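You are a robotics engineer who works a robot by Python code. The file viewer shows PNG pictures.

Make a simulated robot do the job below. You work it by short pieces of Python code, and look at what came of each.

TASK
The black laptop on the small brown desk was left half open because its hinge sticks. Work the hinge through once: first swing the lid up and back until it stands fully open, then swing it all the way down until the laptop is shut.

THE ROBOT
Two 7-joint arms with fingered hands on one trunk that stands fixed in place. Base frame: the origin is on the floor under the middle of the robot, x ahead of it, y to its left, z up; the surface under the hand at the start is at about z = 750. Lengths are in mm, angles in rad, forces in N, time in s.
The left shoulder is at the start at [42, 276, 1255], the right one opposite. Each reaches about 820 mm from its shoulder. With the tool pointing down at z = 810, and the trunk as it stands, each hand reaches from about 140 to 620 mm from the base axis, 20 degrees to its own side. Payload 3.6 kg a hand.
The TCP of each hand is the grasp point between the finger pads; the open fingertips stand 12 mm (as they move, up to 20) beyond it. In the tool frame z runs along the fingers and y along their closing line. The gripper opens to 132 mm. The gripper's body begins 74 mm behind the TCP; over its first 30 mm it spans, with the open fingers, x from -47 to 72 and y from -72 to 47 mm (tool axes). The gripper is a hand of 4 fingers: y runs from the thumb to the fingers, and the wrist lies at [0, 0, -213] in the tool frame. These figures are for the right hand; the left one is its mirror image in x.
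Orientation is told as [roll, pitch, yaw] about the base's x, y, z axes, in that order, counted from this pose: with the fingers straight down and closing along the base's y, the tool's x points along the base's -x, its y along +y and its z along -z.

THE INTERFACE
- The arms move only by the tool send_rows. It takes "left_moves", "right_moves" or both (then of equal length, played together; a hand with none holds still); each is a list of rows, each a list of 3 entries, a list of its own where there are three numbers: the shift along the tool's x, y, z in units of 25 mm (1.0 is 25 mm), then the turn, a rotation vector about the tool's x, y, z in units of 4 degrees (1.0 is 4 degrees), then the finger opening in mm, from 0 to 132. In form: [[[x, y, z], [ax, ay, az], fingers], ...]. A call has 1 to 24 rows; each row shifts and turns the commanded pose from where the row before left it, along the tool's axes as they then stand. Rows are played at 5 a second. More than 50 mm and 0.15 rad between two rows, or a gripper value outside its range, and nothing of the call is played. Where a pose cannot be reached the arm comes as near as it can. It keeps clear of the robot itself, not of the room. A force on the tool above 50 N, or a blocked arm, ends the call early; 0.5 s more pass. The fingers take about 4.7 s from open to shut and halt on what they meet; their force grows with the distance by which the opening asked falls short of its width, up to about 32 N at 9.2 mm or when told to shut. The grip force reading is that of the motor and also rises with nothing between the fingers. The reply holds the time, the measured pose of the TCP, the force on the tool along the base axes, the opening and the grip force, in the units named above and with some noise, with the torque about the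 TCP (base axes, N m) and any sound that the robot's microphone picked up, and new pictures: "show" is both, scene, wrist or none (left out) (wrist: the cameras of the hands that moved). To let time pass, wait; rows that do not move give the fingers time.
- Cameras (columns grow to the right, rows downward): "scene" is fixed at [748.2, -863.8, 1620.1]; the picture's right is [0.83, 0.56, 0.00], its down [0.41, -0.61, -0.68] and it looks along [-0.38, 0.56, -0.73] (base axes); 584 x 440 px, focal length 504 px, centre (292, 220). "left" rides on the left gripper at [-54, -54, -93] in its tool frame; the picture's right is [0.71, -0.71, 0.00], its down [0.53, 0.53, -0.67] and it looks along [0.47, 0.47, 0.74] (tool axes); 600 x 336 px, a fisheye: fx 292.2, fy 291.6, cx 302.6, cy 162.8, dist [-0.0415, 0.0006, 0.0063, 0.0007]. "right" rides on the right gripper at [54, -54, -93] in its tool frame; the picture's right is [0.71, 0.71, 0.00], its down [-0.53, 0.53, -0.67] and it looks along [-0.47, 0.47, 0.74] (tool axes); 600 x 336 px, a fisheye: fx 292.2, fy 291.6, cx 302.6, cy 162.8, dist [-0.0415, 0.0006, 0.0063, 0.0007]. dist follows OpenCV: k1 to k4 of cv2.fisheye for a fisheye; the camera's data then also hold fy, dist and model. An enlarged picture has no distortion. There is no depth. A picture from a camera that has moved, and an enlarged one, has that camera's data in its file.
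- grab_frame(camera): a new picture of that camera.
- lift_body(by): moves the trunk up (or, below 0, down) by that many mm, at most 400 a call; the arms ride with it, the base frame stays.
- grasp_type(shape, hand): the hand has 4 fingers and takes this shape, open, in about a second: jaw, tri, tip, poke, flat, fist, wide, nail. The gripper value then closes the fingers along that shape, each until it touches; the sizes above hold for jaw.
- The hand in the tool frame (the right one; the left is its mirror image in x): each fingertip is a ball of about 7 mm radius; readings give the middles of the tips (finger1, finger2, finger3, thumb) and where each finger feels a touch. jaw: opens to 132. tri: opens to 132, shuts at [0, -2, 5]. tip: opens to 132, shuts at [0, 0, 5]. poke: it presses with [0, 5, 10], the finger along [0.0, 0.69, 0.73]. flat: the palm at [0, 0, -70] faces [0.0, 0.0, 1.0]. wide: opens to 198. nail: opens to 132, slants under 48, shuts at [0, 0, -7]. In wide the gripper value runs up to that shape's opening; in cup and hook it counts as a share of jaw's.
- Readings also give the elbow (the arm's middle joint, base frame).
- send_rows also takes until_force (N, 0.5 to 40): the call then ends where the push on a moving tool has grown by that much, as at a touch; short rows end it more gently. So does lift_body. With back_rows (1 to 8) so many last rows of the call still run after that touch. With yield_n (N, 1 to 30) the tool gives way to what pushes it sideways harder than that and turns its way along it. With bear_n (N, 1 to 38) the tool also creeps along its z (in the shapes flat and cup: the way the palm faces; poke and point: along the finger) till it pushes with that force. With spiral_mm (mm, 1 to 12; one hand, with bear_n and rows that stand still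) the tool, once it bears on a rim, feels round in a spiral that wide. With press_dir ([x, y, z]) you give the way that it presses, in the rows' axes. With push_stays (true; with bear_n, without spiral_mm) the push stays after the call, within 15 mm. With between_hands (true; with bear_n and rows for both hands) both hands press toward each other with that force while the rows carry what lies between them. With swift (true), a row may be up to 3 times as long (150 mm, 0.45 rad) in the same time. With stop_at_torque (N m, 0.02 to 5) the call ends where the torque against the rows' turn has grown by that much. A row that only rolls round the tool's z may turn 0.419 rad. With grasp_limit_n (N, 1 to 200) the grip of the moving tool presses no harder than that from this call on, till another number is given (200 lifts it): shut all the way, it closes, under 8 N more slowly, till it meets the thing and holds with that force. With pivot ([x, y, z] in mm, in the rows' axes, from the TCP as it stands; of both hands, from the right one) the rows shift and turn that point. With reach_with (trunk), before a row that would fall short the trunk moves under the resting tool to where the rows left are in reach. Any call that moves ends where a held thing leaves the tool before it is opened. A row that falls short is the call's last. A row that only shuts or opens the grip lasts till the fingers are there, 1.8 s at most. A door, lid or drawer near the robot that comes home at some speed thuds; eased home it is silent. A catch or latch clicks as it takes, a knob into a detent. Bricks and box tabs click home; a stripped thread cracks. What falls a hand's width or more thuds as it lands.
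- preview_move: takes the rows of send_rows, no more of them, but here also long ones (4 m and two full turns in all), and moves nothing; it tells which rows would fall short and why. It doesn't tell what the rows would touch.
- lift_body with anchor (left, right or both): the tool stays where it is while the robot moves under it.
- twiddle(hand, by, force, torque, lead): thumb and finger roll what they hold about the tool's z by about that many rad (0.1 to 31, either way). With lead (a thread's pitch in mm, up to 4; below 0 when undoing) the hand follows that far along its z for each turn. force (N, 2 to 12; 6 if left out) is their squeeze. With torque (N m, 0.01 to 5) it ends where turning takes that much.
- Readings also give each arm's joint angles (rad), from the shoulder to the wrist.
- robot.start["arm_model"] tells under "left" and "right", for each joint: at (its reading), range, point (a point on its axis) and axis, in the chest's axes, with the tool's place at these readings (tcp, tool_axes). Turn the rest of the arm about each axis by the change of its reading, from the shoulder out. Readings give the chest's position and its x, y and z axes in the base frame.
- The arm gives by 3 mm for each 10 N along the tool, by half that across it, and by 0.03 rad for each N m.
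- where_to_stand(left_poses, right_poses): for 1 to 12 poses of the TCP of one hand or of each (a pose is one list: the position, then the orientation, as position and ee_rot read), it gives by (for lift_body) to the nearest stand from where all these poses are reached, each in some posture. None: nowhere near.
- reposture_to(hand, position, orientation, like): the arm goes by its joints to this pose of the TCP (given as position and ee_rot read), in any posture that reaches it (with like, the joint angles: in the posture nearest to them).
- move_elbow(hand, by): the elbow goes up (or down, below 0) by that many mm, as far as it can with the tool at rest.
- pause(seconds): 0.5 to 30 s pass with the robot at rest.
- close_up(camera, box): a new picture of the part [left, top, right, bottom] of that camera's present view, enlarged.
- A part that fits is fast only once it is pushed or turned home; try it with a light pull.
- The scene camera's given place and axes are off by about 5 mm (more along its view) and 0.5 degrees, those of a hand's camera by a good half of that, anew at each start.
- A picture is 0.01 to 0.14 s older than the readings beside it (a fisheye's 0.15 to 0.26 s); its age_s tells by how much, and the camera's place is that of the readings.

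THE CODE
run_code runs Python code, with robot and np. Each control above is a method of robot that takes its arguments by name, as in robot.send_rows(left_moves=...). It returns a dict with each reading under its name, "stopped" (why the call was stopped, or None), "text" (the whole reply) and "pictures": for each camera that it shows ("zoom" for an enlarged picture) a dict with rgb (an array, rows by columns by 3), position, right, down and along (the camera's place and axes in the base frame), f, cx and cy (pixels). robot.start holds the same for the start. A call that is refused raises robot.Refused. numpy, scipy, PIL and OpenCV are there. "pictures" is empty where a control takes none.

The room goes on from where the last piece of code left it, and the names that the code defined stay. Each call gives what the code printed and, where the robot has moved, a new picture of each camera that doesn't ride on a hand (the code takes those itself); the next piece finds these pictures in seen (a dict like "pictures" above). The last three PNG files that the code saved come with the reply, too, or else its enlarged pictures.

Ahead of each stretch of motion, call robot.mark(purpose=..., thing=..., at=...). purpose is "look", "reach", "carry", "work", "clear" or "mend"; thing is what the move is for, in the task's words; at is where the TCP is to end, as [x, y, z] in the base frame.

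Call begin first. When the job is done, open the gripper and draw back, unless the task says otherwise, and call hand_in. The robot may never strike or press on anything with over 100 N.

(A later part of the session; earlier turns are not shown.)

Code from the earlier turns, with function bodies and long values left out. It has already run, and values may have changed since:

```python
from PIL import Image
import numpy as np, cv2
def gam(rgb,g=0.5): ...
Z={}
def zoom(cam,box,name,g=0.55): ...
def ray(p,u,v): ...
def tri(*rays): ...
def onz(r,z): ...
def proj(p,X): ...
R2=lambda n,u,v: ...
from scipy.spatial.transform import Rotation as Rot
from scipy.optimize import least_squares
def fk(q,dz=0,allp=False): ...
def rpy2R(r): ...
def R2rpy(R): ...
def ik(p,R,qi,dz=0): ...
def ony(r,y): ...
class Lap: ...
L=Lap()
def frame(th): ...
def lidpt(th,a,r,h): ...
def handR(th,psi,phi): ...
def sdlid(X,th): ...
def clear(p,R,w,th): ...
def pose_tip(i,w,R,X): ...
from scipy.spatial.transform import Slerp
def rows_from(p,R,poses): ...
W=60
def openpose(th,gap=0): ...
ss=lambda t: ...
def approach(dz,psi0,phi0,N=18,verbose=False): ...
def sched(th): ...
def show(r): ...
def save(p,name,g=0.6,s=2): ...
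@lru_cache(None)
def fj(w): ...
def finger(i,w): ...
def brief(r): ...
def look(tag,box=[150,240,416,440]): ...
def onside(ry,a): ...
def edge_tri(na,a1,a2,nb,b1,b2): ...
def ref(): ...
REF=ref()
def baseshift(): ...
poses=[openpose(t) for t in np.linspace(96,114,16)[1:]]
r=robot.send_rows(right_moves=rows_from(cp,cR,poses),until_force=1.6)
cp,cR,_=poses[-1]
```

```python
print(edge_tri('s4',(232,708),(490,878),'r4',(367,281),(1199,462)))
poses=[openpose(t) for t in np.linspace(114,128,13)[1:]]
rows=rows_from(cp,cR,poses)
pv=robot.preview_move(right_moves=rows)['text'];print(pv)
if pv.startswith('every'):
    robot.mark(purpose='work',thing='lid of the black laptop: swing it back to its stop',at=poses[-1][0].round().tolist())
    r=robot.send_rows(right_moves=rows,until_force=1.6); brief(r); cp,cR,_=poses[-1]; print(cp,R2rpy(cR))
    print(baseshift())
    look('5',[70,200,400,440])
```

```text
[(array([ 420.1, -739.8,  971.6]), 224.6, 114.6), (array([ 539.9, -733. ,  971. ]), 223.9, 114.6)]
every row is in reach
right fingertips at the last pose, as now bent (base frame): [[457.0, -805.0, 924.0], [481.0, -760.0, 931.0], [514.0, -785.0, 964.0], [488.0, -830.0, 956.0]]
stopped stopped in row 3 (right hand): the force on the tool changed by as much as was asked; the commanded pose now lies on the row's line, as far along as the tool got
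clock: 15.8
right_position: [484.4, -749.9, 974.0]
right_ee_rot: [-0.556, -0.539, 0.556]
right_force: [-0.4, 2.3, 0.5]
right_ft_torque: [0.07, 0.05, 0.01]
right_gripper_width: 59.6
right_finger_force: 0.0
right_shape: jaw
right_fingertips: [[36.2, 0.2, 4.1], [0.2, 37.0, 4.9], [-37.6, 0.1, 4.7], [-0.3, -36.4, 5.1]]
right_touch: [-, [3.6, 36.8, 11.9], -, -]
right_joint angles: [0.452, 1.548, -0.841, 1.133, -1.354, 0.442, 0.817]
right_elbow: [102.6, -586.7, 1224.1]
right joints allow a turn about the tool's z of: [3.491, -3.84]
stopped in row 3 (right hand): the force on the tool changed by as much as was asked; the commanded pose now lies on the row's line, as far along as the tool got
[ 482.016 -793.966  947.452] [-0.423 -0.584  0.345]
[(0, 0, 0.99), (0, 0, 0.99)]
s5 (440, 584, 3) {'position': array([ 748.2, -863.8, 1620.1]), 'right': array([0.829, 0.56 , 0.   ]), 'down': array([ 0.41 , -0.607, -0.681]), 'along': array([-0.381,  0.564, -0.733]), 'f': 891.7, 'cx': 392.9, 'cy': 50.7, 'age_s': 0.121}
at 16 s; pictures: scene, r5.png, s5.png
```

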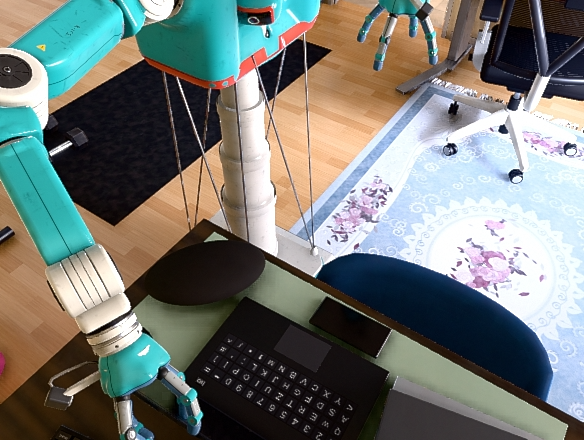

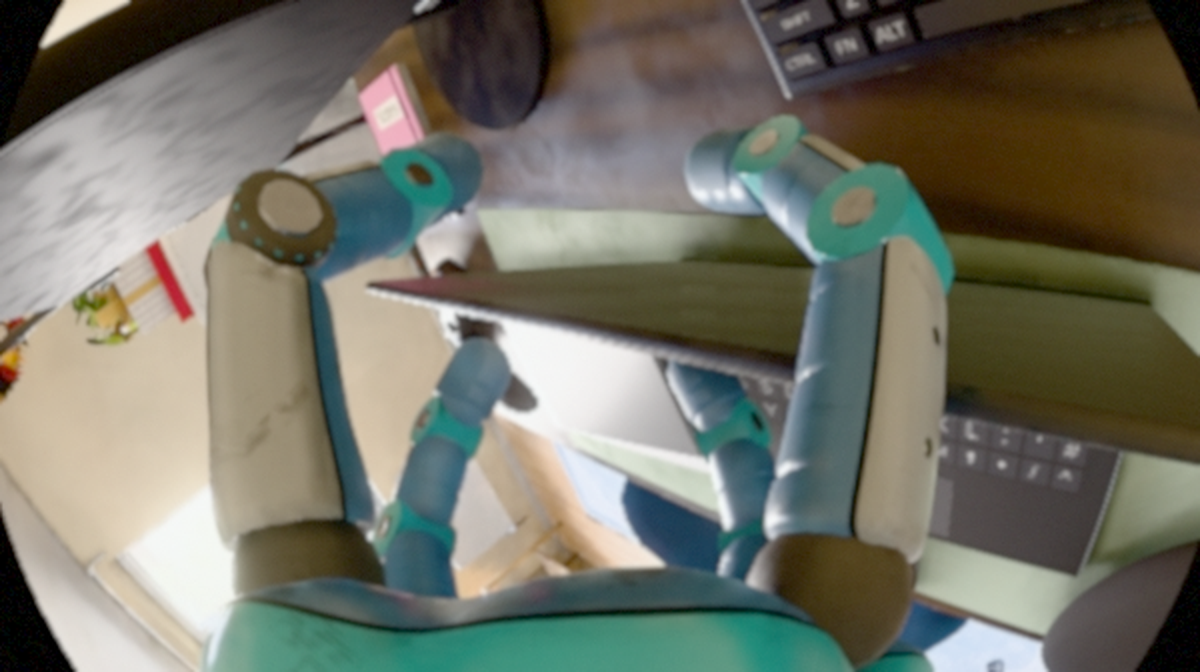

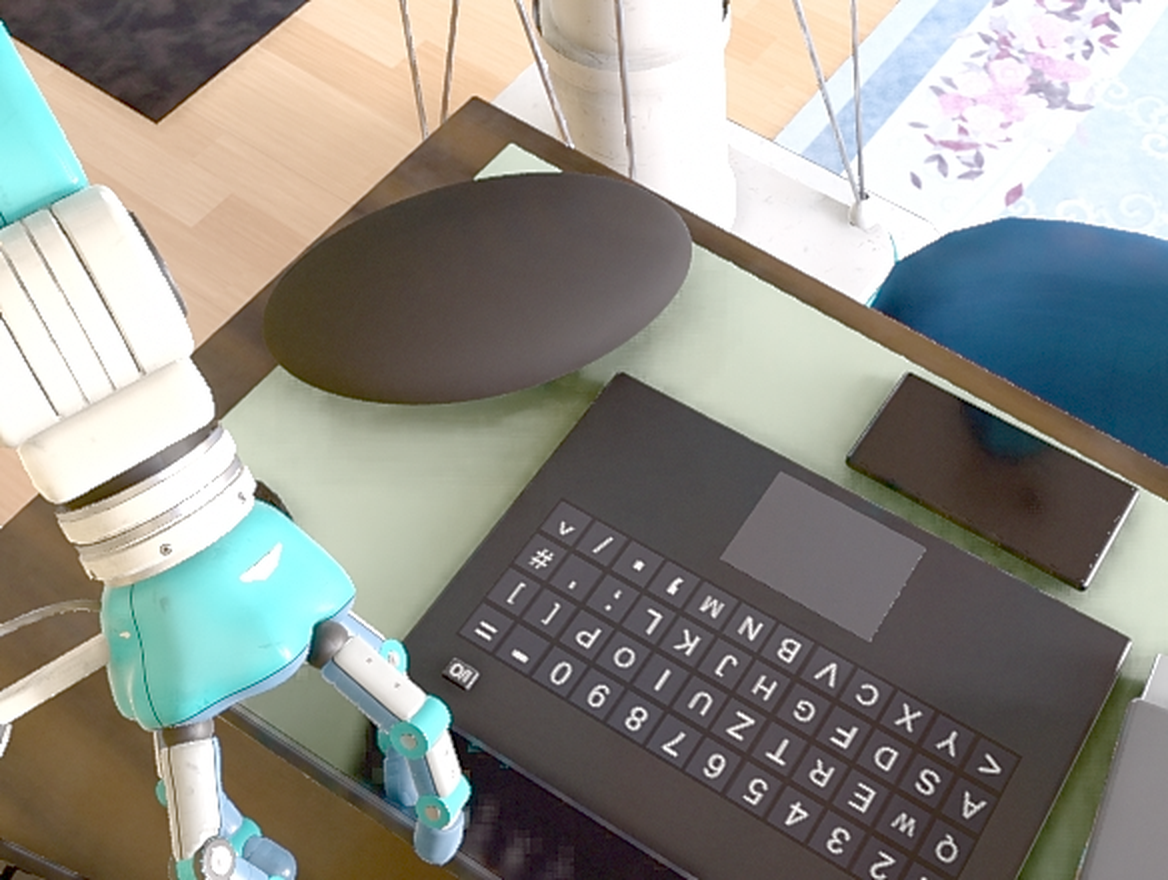

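```python
def meas(r): return np.array(r['right_position']),rpy2R(r['right_ee_rot'])
def th_of(r):
    pm,_=meas(r); ts=np.arange(90,150,0.1); return ts[np.argmin([np.linalg.norm(openpose(t)[0]-pm) for t in ts])]
t0=th_of(r); print(t0); cp,cR,_=openpose(t0)
poses=[openpose(t) for t in np.linspace(t0,120.5,7)[1:]]
robot.mark(purpose='work',thing='lid of the black laptop: swing it back to its stop',at=poses[-1][0].round().tolist())
r=robot.send_rows(right_moves=rows_from(cp,cR,poses),until_force=3.0); brief(r); print(th_of(r))
print(baseshift())
look('6',[70,200,400,440])
```

```text
114.5999999999986
stopped stopped in row 3 (right hand): the force on the tool changed by as much as was asked; the commanded pose now lies on the row's line, as far along as the tool got
clock: 16.8
right_position: [484.4, -750.4, 974.1]
right_ee_rot: [-0.532, -0.555, 0.513]
right_force: [-0.3, 0.4, 1.6]
right_ft_torque: [0.05, 0.05, 0.04]
right_gripper_width: 59.1
right_finger_force: 0.1
right_shape: jaw
right_fingertips: [[36.2, 0.2, 4.1], [0.2, 35.2, 5.5], [-37.6, 0.1, 4.7], [-0.3, -36.4, 5.1]]
right_touch: [-, [4.3, 36.6, 12.4], -, -]
right_joint angles: [0.459, 1.546, -0.846, 1.127, -1.353, 0.449, 0.853]
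right_elbow: [98.4, -589.1, 1225.3]
right joints allow a turn about the tool's z of: [3.491, -3.84]
stopped in row 3 (right hand): the force on the tool changed by as much as was asked; the commanded pose now lies on the row's line, as far along as the tool got
114.6999999999986
[(0, 0, 0.98), (0, 0, 0.99)]
s6 (440, 584, 3) {'position': array([ 748.2, -863.8, 1620.1]), 'right': array([0.829, 0.56 , 0.   ]), 'down': array([ 0.41 , -0.607, -0.681]), 'along': array([-0.381,  0.564, -0.733]), 'f': 891.7, 'cx': 392.9, 'cy': 50.7, 'age_s': 0.099}
at 17 s; pictures: scene, r6.png, s6.png
```

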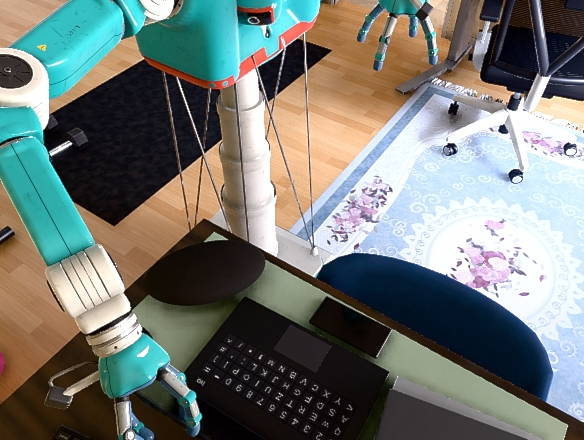

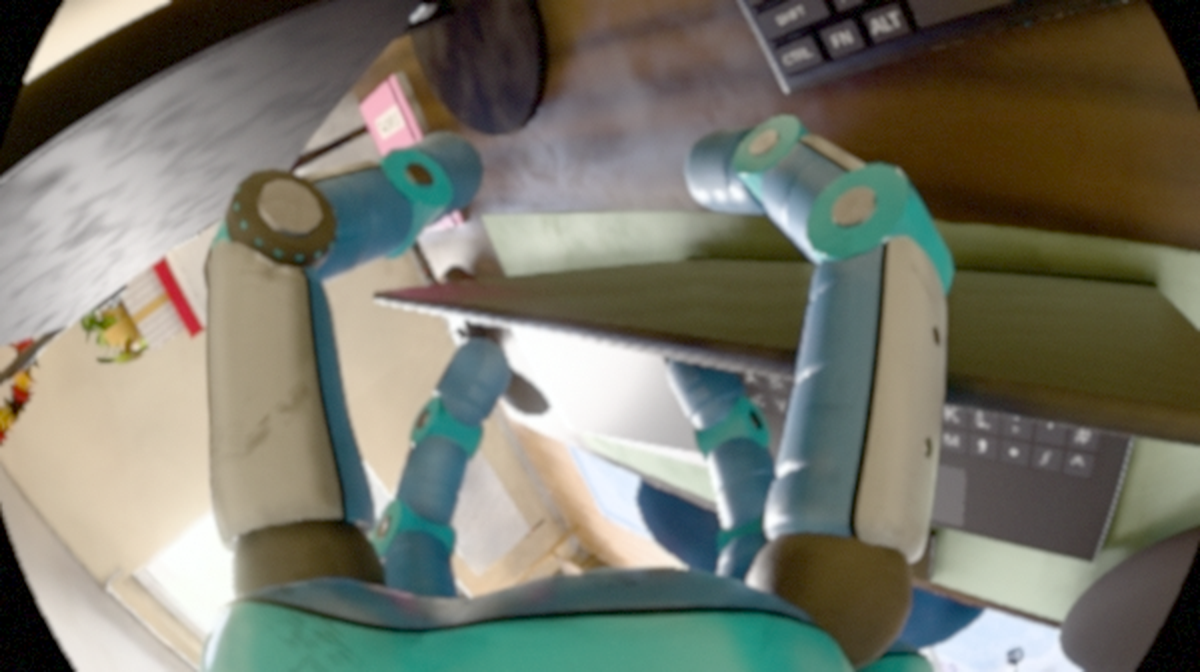

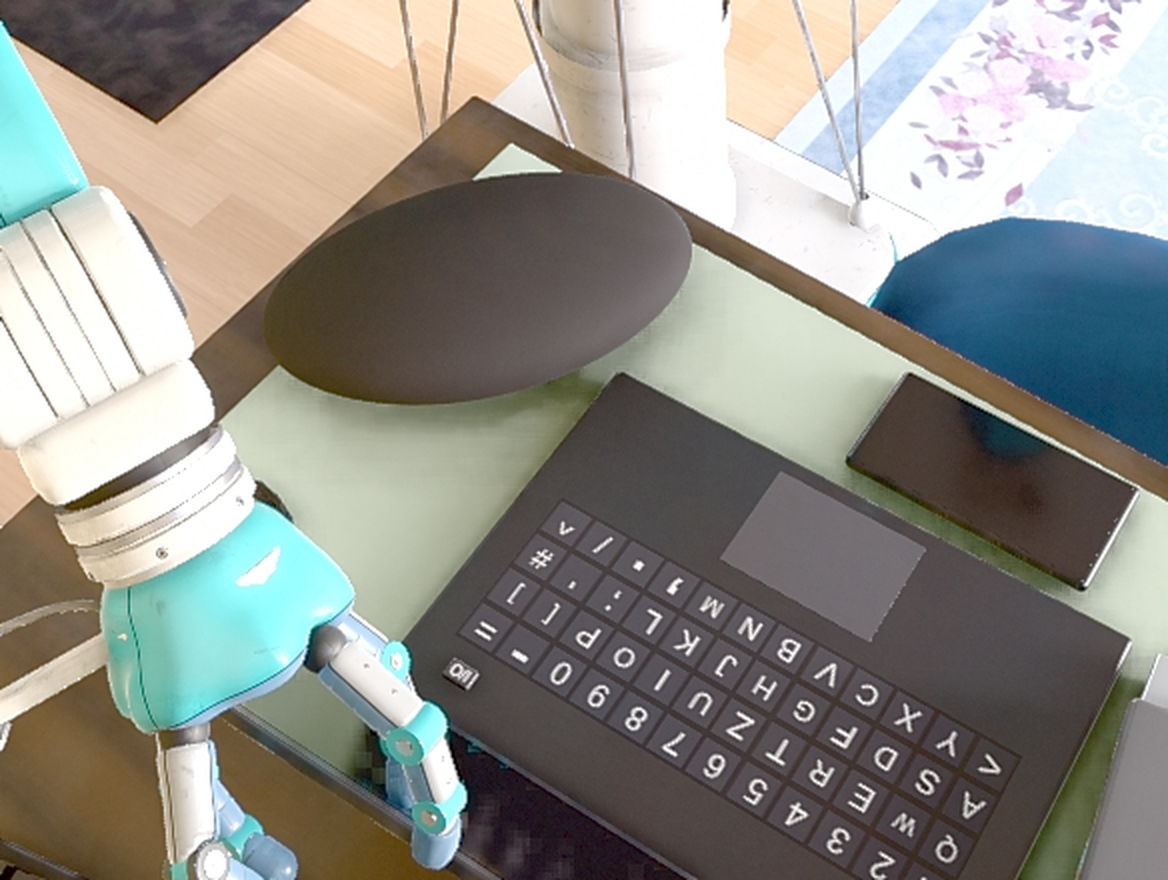

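```python
from scipy.optimize import brentq
print(edge_tri('s6',(232,719),(468,878),'r6',(376,295),(1199,430)))
L.len=223
def csched(th): return np.interp(th,[0,30,60,90,115],[6,14,25,37,48]),np.interp(th,[0,30,60,90,115],[-95,-61,-28,3,25])
def closepose(th,gap=0):
    ps,ph=csched(th)
    if th<0: ph=ph+th
    R=handR(th,ps,ph); rc=np.interp(th,[0,115],[192,204]); p=pose_tip(0,W,R,lidpt(th,np.interp(th,[0,115],[130,112]),rc,L.tout+7)); n=frame(th)[2]
    k=brentq(lambda k:clear(p+k*n,R,W,th)[[0,3]].min(),-2,20)
    return p+(k+gap)*n,R,W
cp,cR=meas(r); q=np.array(r['right_joint angles'])
print('now',clear(cp,cR,W,115).round(1))
p1,R1,_=closepose(115); sl=Slerp([0,1],Rot.from_matrix([cR,R1]))
lead=[(cp+(p1-cp)*t,sl(t).as_matrix(),W) for t in [0.15,0.42,0.72,1]]
for p,R,w in lead: q,err=ik(p,R,q); print(p.round(),clear(p,R,w,115).round(1),q.round(2),round(err,1))
for th in [105,90,75,60,45,30,20,10,0]:
    p,R,w=closepose(th); q,err=ik(p,R,q); print(th,p.round(),clear(p,R,w,th).round(1),q.round(2),round(err,1),[round((p+R@finger(i,w)[0][-1])[2]) for i in range(4)])
print(robot.preview_move(right_moves=rows_from(cp,cR,lead+[closepose(t) for t in range(108,-4,-6)]))['text'])
```

```text
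[(array([ 420.2, -742.4,  968.6]), 222.9, 115.6), (array([ 540.1, -736.8,  969.9]), 224.4, 115.6)]
now [12.2  2.  13.  39.7 28.1 71.8]
[ 486. -748.  973.] [10.3  4.2 12.1 36.6 27.4 70.2] [ 0.45  1.55 -0.83  1.13 -1.32  0.46  0.81] 0.0
[ 488. -743.  971.] [ 7.   8.2 11.9 31.1 25.3 67.4] [ 0.43  1.53 -0.78  1.11 -1.25  0.48  0.71] 0.0
[ 491. -737.  969.] [ 3.5 12.5 13.7 24.8 22.8 64.1] [ 0.41  1.51 -0.74  1.08 -1.19  0.51  0.61] 0.0
[ 494. -732.  967.] [ 0.  16.5 17.  18.9 20.6 61.1] [ 0.4   1.48 -0.7   1.06 -1.14  0.54  0.52] 0.0
105 [ 491. -686.  982.] [-0.  29.2 29.5 10.1 25.9 66. ] [ 0.38  1.59 -0.74  1.29 -1.24  0.5   0.61] 0.0 [960, 963, 997, 995]
90 [ 489. -628.  987.] [ 0.  31.8 32.4  4.6 28.6 76.3] [ 0.45  1.64 -0.78  1.49 -1.46  0.57  0.74] 0.0 [969, 967, 998, 1000]
75 [ 486. -573.  978.] [-0.  30.6 32.7  0.7 35.7 86. ] [ 0.54  1.6  -0.81  1.59 -1.59  0.74  0.78] 0.0 [963, 960, 985, 989]
60 [ 486. -523.  957.] [-0.  25.8 30.8  0.  44.1 93.3] [ 0.65  1.5  -0.87  1.63 -1.69  0.94  0.85] 0.0 [945, 941, 960, 964]
45 [ 486. -480.  924.] [ 0.  18.2 27.6 -0.  55.3 99.4] [ 0.74  1.35 -0.93  1.59 -1.74  1.1   0.89] 0.0 [915, 913, 925, 927]
30 [ 489. -449.  883.] [ -0.   13.   23.7  -0.   66.1 103.7] [ 0.79  1.2  -1.    1.47 -1.76  1.19  0.93] 0.0 [875, 875, 881, 881]
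20 [ 491. -434.  852.] [  0.   12.3  22.3   0.   72.5 101.7] [ 0.8   1.1  -1.03  1.36 -1.76  1.21  0.93] 0.0 [845, 846, 850, 848]
10 [ 493. -425.  819.] [-0.  13.5 21.3  0.  78.2 95.1] [ 0.8   1.01 -1.05  1.23 -1.75  1.2   0.91] 0.0 [812, 816, 817, 814]
0 [ 496. -422.  786.] [ 0.  15.9 20.7  0.  81.5 84.2] [ 0.79  0.91 -1.05  1.07 -1.73  1.18  0.87] 0.0 [779, 783, 783, 779]
every row is in reach
right fingertips at the last pose, as now bent (base frame): [[476.0, -452.0, 779.0], [468.0, -402.0, 782.0], [519.0, -393.0, 783.0], [527.0, -444.0, 779.0]]
at 17 s; pictures: scene
```

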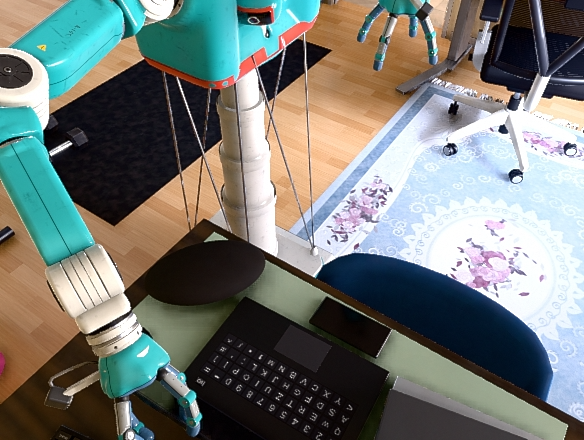

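```python
st=np.array([1.5,1.8,2.2,2.6,3,3.2,3.2,3.2,3.2,3.2,3.2,3.2,3.2,3.2,3.2,3.2,3,2.6,2,1.2])
ths=115-np.cumsum(st)
poses=lead+[closepose(t) for t in ths]
robot.mark(purpose='work',thing='lid of the black laptop: swing it down',at=poses[-1][0].round().tolist())
r=robot.send_rows(right_moves=rows_from(cp,cR,poses)); brief(r); cp,cR,_=poses[-1]; print(ths[-1],cp,R2rpy(cR))
print(baseshift())
look('7')
```

```text
stopped None
clock: 22.8
right_position: [484.6, -522.6, 957.4]
right_ee_rot: [-0.322, -0.206, 1.088]
right_force: [0.1, 0.2, 0.5]
right_ft_torque: [0.0, -0.02, 0.01]
right_gripper_width: 60.1
right_finger_force: 0.0
right_shape: jaw
right_fingertips: [[37.2, 0.5, 5.3], [0.2, 36.0, 4.7], [-37.6, 0.1, 4.7], [-0.3, -36.4, 5.1]]
right_touch: [-, -, -, [-4.1, -32.6, 7.8]]
right_joint angles: [0.656, 1.496, -0.887, 1.632, -1.695, 0.929, 0.853]
right_elbow: [131.5, -578.6, 1228.1]
right joints allow a turn about the tool's z of: [2.094, -3.84]
59.899999999999984 [ 485.738 -522.41   956.464] [-0.322 -0.208  1.087]
[(1, 0, 0.86), (0, 0, 1.0)]
s7 (440, 584, 3) {'position': array([ 748.2, -863.8, 1620.1]), 'right': array([0.829, 0.56 , 0.   ]), 'down': array([ 0.41 , -0.607, -0.681]), 'along': array([-0.381,  0.564, -0.733]), 'f': 1106.3, 'cx': 311.8, 'cy': -43.0, 'age_s': 0.088}
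at 23 s; pictures: scene, r7.png, s7.png
```

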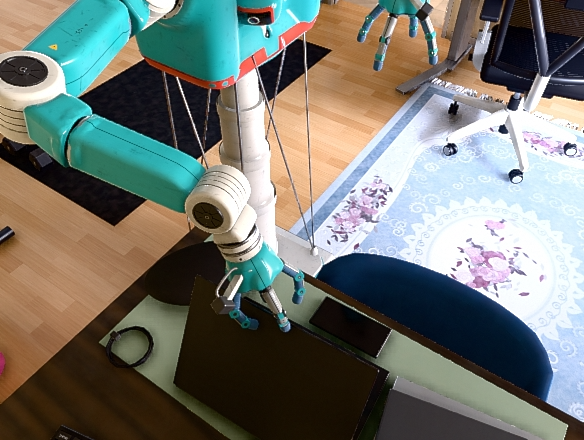

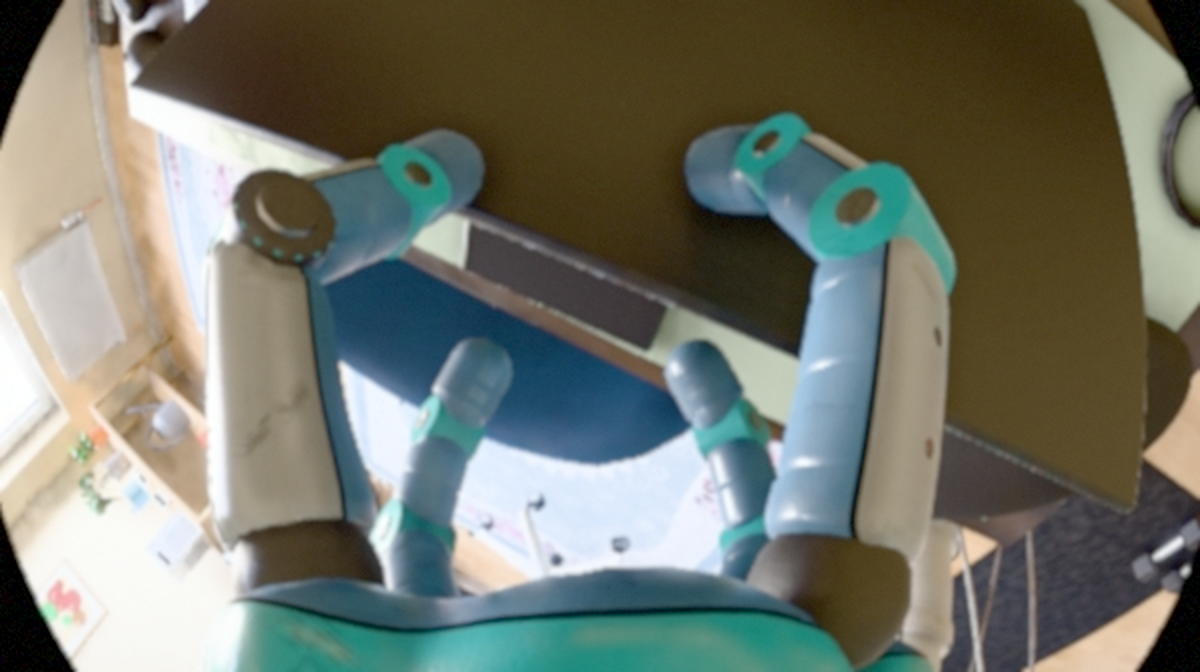

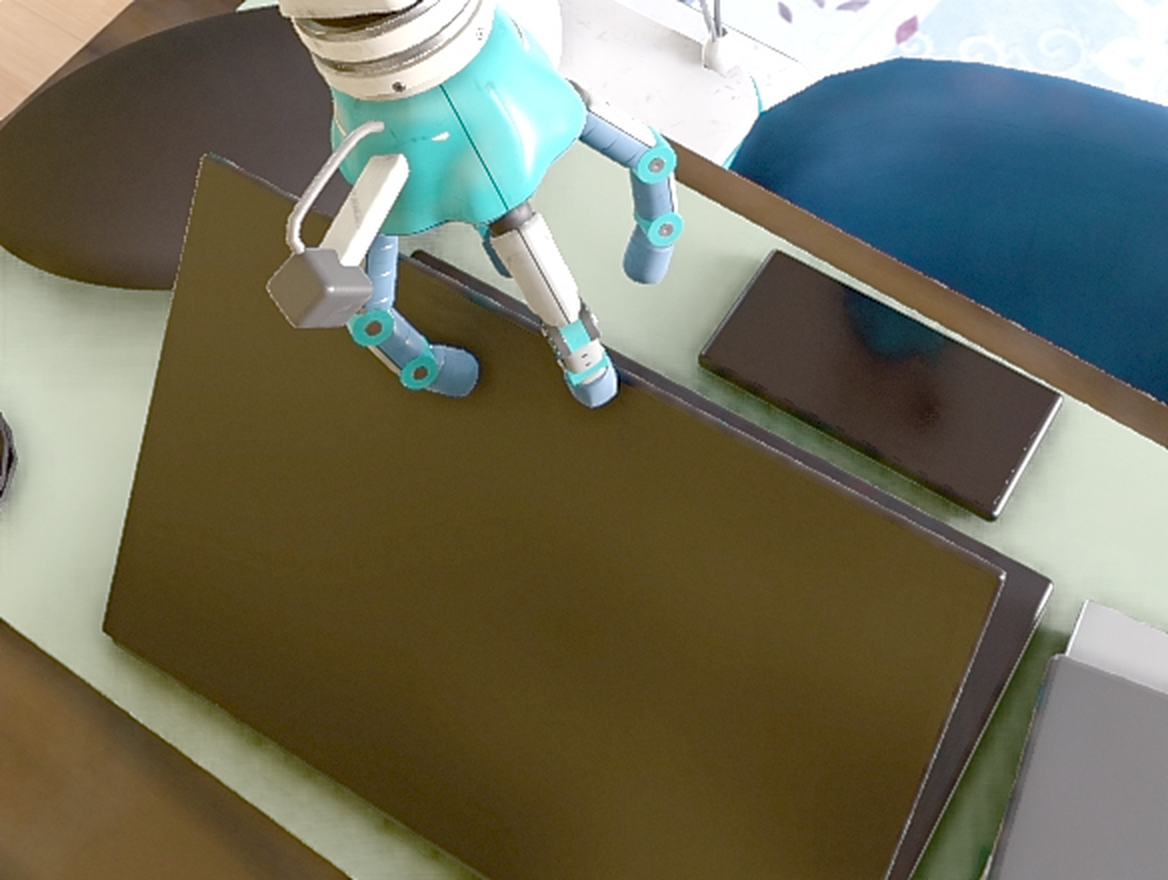

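```python
st=np.array([1.5,2.5,3.2,3.5,3.5,3.5,3.5,3.5,3.5,3.5,3.5,3.5,3.5,3.3,3,2.6,2,1.3])
ths2=ths[-1]-np.cumsum(st)
poses=[closepose(t) for t in ths2]
robot.mark(purpose='work',thing='lid of the black laptop: swing it down until shut',at=closepose(-0.5)[0].round().tolist())
r=robot.send_rows(right_moves=rows_from(cp,cR,poses)); brief(r); cp,cR,_=poses[-1]; print(ths2[-1],cp)
if r['stopped'] is None and np.linalg.norm(r['right_force'])<4:
    poses=[closepose(t) for t in np.linspace(ths2[-1],-2.6,14)[1:]]
    r=robot.send_rows(right_moves=rows_from(cp,cR,poses),until_force=5); brief(r); print(poses[-1][0])
pm,Rm=meas(r); print(pm+np.array(r['right_fingertips'])@Rm.T)
look('8'); zoom('scene',[320,330,466,440],'s8b')
```

```text
stopped None
clock: 26.7
right_position: [494.5, -426.0, 805.0]
right_ee_rot: [0.046, -0.058, 0.963]
right_force: [-1.2, -0.5, 4.1]
right_ft_torque: [-0.19, 0.16, 0.01]
right_gripper_width: 60.1
right_finger_force: 0.1
right_shape: jaw
right_fingertips: [[36.1, 0.3, 5.3], [0.2, 36.0, 4.7], [-37.6, 0.1, 4.7], [-0.3, -36.4, 5.1]]
right_touch: [[35.7, 2.8, 11.7], -, -, -]
right_joint angles: [0.792, 0.962, -1.054, 1.152, -1.744, 1.19, 0.892]
right_elbow: [232.4, -495.7, 1122.6]
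right joints allow a turn about the tool's z of: [2.094, -3.84]
5.499999999999986 [ 494.578 -422.813  804.1  ]
[[ 473.648 -455.023  797.636]
 [ 464.788 -405.359  801.954]
 [ 515.832 -394.782  802.497]
 [ 524.552 -446.063  798.26 ]]
s8 (440, 584, 3) {'position': array([ 748.2, -863.8, 1620.1]), 'right': array([0.829, 0.56 , 0.   ]), 'down': array([ 0.41 , -0.607, -0.681]), 'along': array([-0.381,  0.564, -0.733]), 'f': 1106.3, 'cx': 311.8, 'cy': -43.0, 'age_s': 0.094}
s8b (440, 584, 3) {'position': array([ 748.2, -863.8, 1620.1]), 'right': array([0.829, 0.56 , 0.   ]), 'down': array([ 0.41 , -0.607, -0.681]), 'along': array([-0.381,  0.564, -0.733]), 'f': 2015.6, 'cx': -112.0, 'cy': -440.0, 'age_s': 0.094}
at 27 s; pictures: scene, r8.png, s8.png, s8b.png
```

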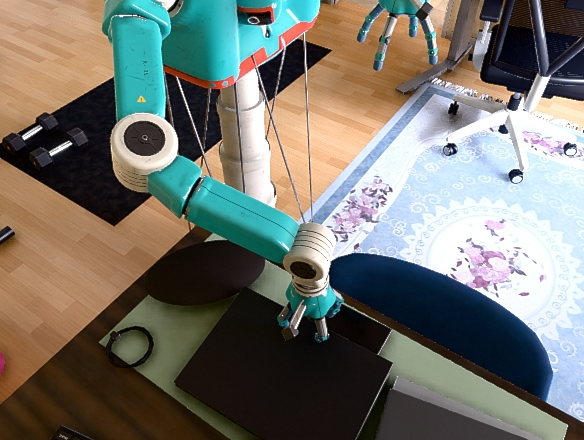

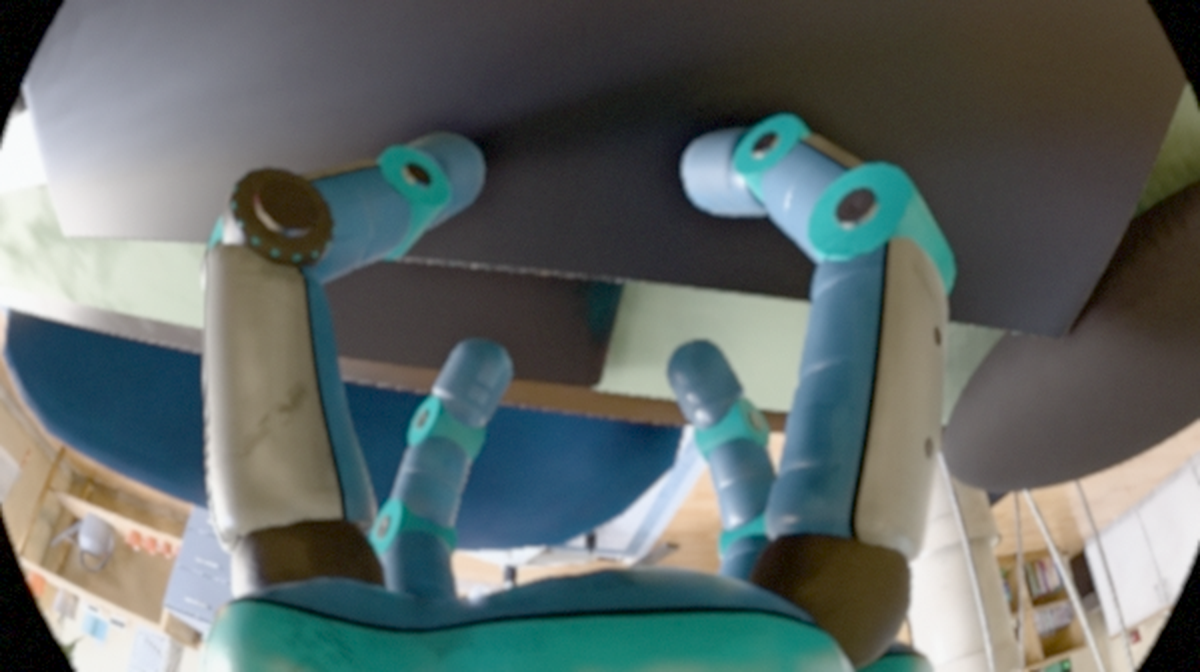

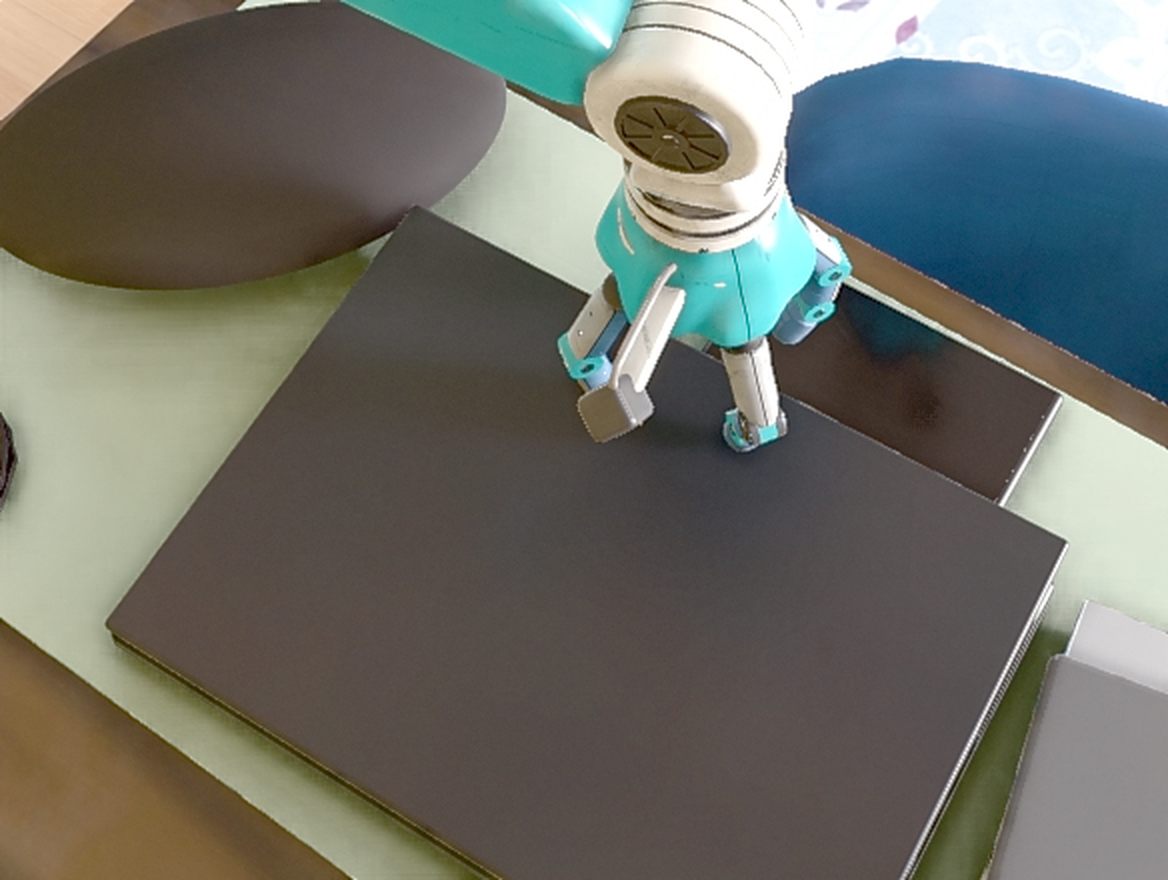

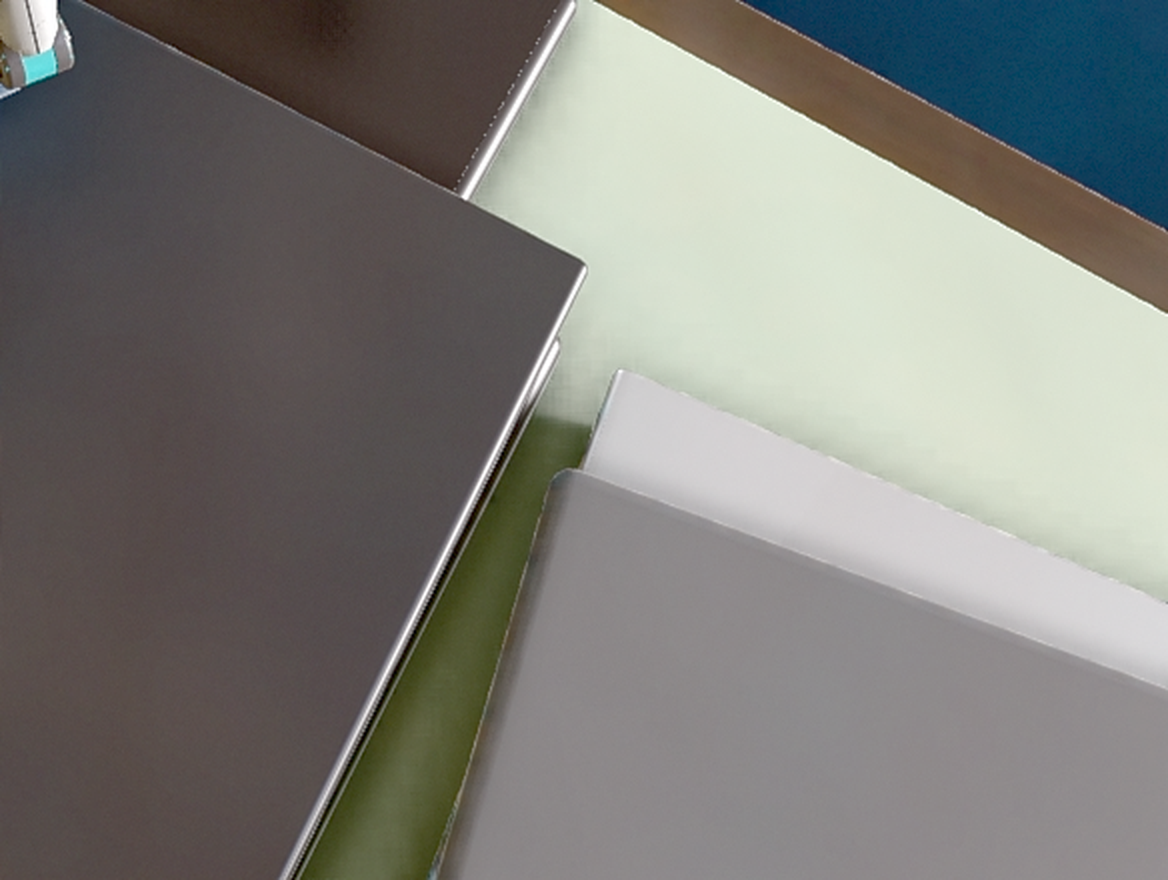

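```python
zoom('scene',[200,255,298,329],'c1',0.5)
zoom('right',[480,90,600,220],'c2',0.5)
a=gam(Z['z1']['rgb']).astype(int);b=gam(Z['s8']['rgb']).astype(int)
d=np.clip(np.abs(a-b)*3,0,255).astype(np.uint8)[:200,:300]
Image.fromarray(d).resize((1200,800),Image.LANCZOS).save('diff.png')
print(tri(R2('s8',416,207),R2('r8',1068,335)),tri(R2('s8b',585,263),R2('r8',65,236)))
```

```text
c1 (440, 584, 3) {'position': array([ 748.2, -863.8, 1620.1]), 'right': array([0.829, 0.56 , 0.   ]), 'down': array([ 0.41 , -0.607, -0.681]), 'along': array([-0.381,  0.564, -0.733]), 'f': 2996.1, 'cx': 547.7, 'cy': -208.1, 'age_s': 0.094}
c2 (600, 600, 3) {'position': array([ 509.6, -508.3,  892. ]), 'right': array([-0.984, -0.178, -0.01 ]), 'down': array([-0.131,  0.681,  0.72 ]), 'along': array([-0.121,  0.71 , -0.694]), 'f': 525.2, 'cx': -372.5, 'cy': 327.1, 'age_s': 0.232}
(array([ 341.368, -430.367,  792.347]), [0.4, 0.4]) (array([ 660.802, -415.472,  795.077]), [1.0, 1.0])
at 27 s; pictures: c1.png, c2.png, diff.png
```

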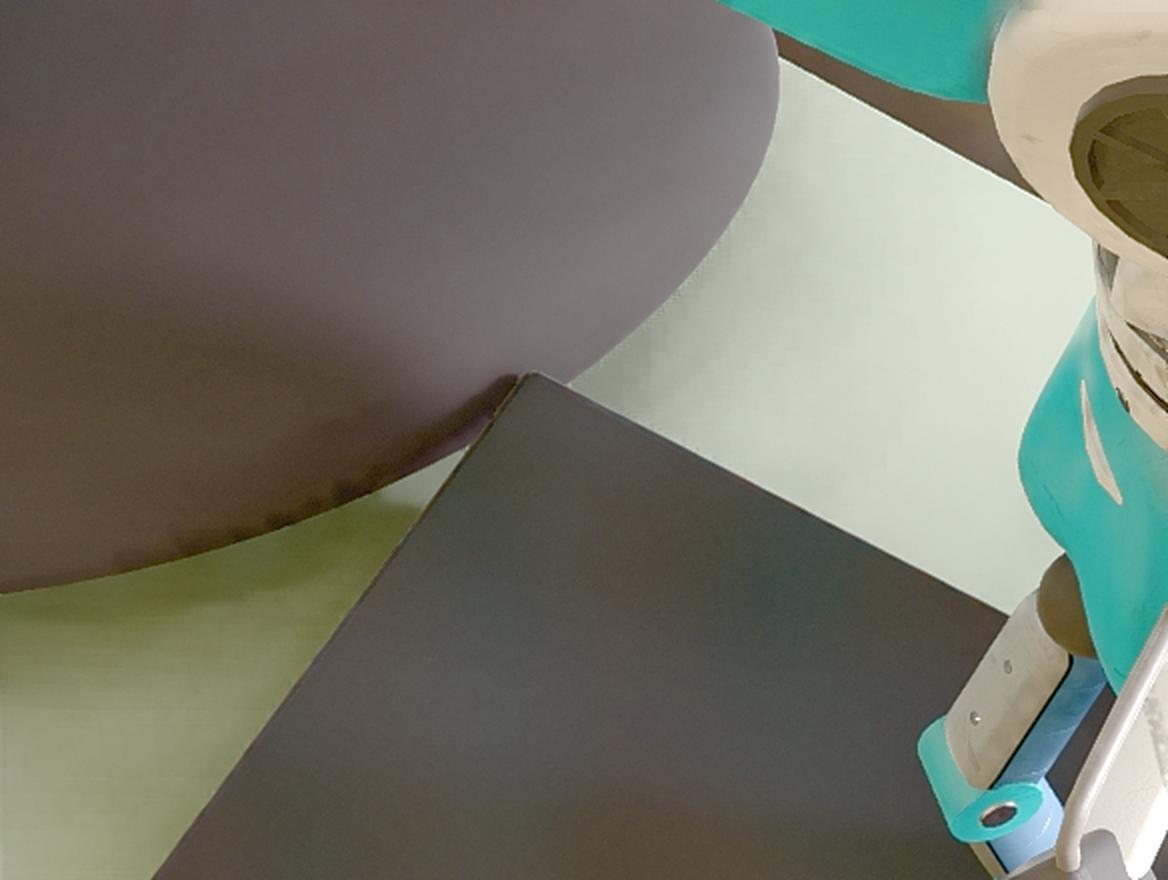

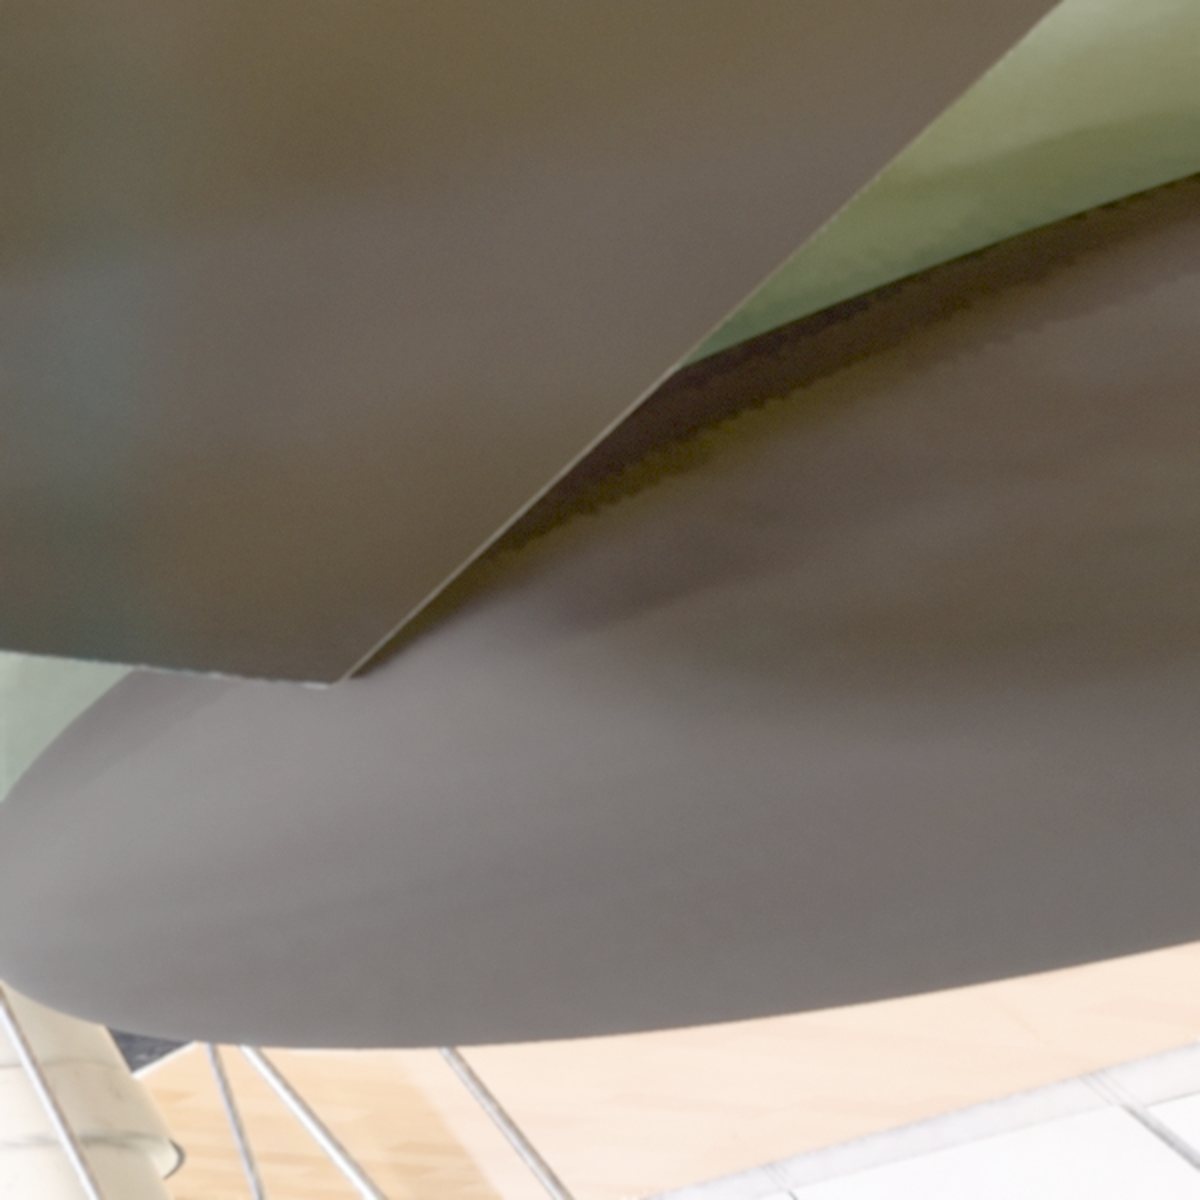

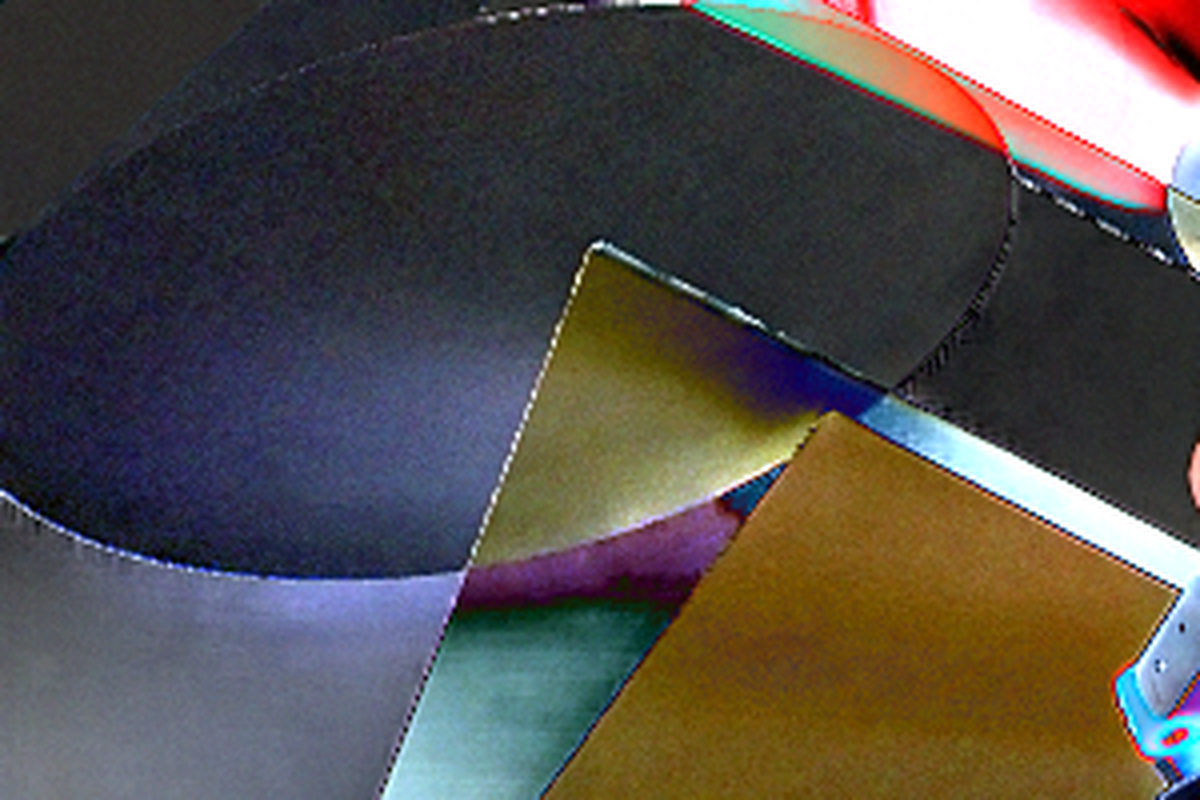

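```python
sil={'s4':[(264,317),(275,282),(300,253),(350,221),(400,199),(460,182),(545,172),(600,177),(650,195),(680,220),(692,252),(680,290),(650,323),(600,356),(550,378),(500,394),(420,404),(360,398),(310,380),(277,352)],
'z3':[(833,5),(826,130),(832,260),(848,345),(863,388),(900,463),(950,520),(1020,545),(1100,522),(1160,468)],
'c2':[(680,368),(900,281),(1195,173),(135,668),(2,800),(100,1025),(400,1048),(800,1009),(1195,941)],
'z4':[(1198,452),(1150,505),(1120,600),(1108,715),(1118,820),(1150,880),(1195,902)]}
RS=[R2(n_,*uv) for n_,l in sil.items() for uv in l]
def res(x):
    c=x[:3];Rz=Rot.from_euler('z',x[3]).as_matrix();s=x[4:7];out=[]
    for o,d in RS:
        o2=Rz.T@(o-c)/s;d2=Rz.T@d/s;d2/=np.linalg.norm(d2);m=o2-(o2@d2)*d2;k=np.linalg.norm(m)
        out.append((k-1)/np.linalg.norm(m/k/s))
    return np.array(out)
s=least_squares(res,[250,-440,785,1.0,125,75,35]);E=s.x;print(E,s.fun.round(1))
def sde(X):
    m=Rot.from_euler('z',E[3]).as_matrix().T@(np.array(X)-E[:3])/E[4:7];k=np.linalg.norm(m);g=m/k/E[4:7]
    return round((k-1)/np.linalg.norm(g),1),Rot.from_euler('z',E[3]).as_matrix()@g/np.linalg.norm(g)
for z in [800,793,788,784,780,775,770,765]: print(z,sde([342,-431,z]))
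print(tri(R2('c1',527,372),R2('c2',337,685)))
```

```text
[ 250.413 -441.619  787.102    0.857  124.774   76.714   34.158] [ 0.4  1.4  1.3 -0.3 -0.7 -0.7  0.2  0.3 -0.3 -0.8 -1.1 -2.3 -3.3 -3.6
 -3.3 -2.2 -1.6 -2.1 -2.7 -2.4  1.8  0.7  0.8  0.9  0.3  0.2  1.1  1.4
  1.2 -0.1  2.6  1.9  1.7  3.4  3.2  2.  -0.2 -1.5 -1.6  0.3  3.8  1.1
 -0.7  1.7  0.8 -2. ]
800 (np.float64(3.2), array([ 0.682, -0.228,  0.695]))
793 (np.float64(-0.6), array([ 0.868, -0.29 ,  0.404]))
788 (np.float64(-1.9), array([ 0.946, -0.316,  0.067]))
784 (np.float64(-1.5), array([ 0.924, -0.309, -0.226]))
780 (np.float64(-0.0), array([ 0.837, -0.28 , -0.469]))
775 (np.float64(2.7), array([ 0.703, -0.235, -0.671]))
770 (np.float64(5.8), array([ 0.584, -0.195, -0.788]))
765 (np.float64(9.1), array([ 0.491, -0.164, -0.856]))
(array([ 338.161, -426.938,  788.881]), [0.9, 0.9])
at 27 s; pictures: none, as the robot has not moved
```

```python
poses=[closepose(t) for t in np.linspace(ths2[-1],-2.6,14)[1:]]
robot.mark(purpose='work',thing='lid of the black laptop: press it shut',at=closepose(-1)[0].round().tolist())
r=robot.send_rows(right_moves=rows_from(cp,cR,poses),until_force=6); brief(r); print(poses[-1][0])
pm,Rm=meas(r); print(pm+np.array(r['right_fingertips'])@Rm.T)
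zoom('scene',[130,220,416,440],'s9'); zoom('scene',[320,330,466,440],'s9b'); zoom('scene',[200,255,298,329],'c3',0.5)
```

```text
stopped stopped in row 11 (right hand): the force on the tool changed by as much as was asked; the commanded pose now lies on the row's line, as far along as the tool got
clock: 29.4
right_position: [496.9, -423.2, 787.0]
right_ee_rot: [0.058, -0.057, 0.942]
right_force: [-0.6, 1.1, 2.5]
right_ft_torque: [-0.09, -0.01, -0.04]
right_gripper_width: 59.2
right_finger_force: 0.1
right_shape: jaw
right_fingertips: [[37.0, 0.3, 4.9], [0.2, 36.0, 4.7], [-37.6, 0.1, 4.7], [-0.8, -35.5, 5.5]]
right_touch: [[36.9, -3.1, 13.7], -, -, [4.0, -37.9, 12.2]]
right_joint angles: [0.792, 0.908, -1.059, 1.063, -1.738, 1.173, 0.866]
right_elbow: [239.1, -486.6, 1114.1]
right joints allow a turn about the tool's z of: [2.094, -3.84]
stopped in row 11 (right hand): the force on the tool changed by as much as was asked; the commanded pose now lies on the row's line, as far along as the tool got
[ 496.205 -421.628  776.883]
[[ 474.864 -452.507  780.026]
 [ 467.584 -401.943  784.388]
 [ 518.835 -392.406  784.463]
 [ 526.027 -442.864  779.509]]
s9 (440, 584, 3) {'position': array([ 748.2, -863.8, 1620.1]), 'right': array([0.829, 0.56 , 0.   ]), 'down': array([ 0.41 , -0.607, -0.681]), 'along': array([-0.381,  0.564, -0.733]), 'f': 1007.8, 'cx': 330.0, 'cy': 0.0, 'age_s': 0.078}
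s9b (440, 584, 3) {'position': array([ 748.2, -863.8, 1620.1]), 'right': array([0.829, 0.56 , 0.   ]), 'down': array([ 0.41 , -0.607, -0.681]), 'along': array([-0.381,  0.564, -0.733]), 'f': 2015.6, 'cx': -112.0, 'cy': -440.0, 'age_s': 0.078}
c3 (440, 584, 3) {'position': array([ 748.2, -863.8, 1620.1]), 'right': array([0.829, 0.56 , 0.   ]), 'down': array([ 0.41 , -0.607, -0.681]), 'along': array([-0.381,  0.564, -0.733]), 'f': 2996.1, 'cx': 547.7, 'cy': -208.1, 'age_s': 0.078}
at 29 s; pictures: scene, s9.png, s9b.png, c3.png
```

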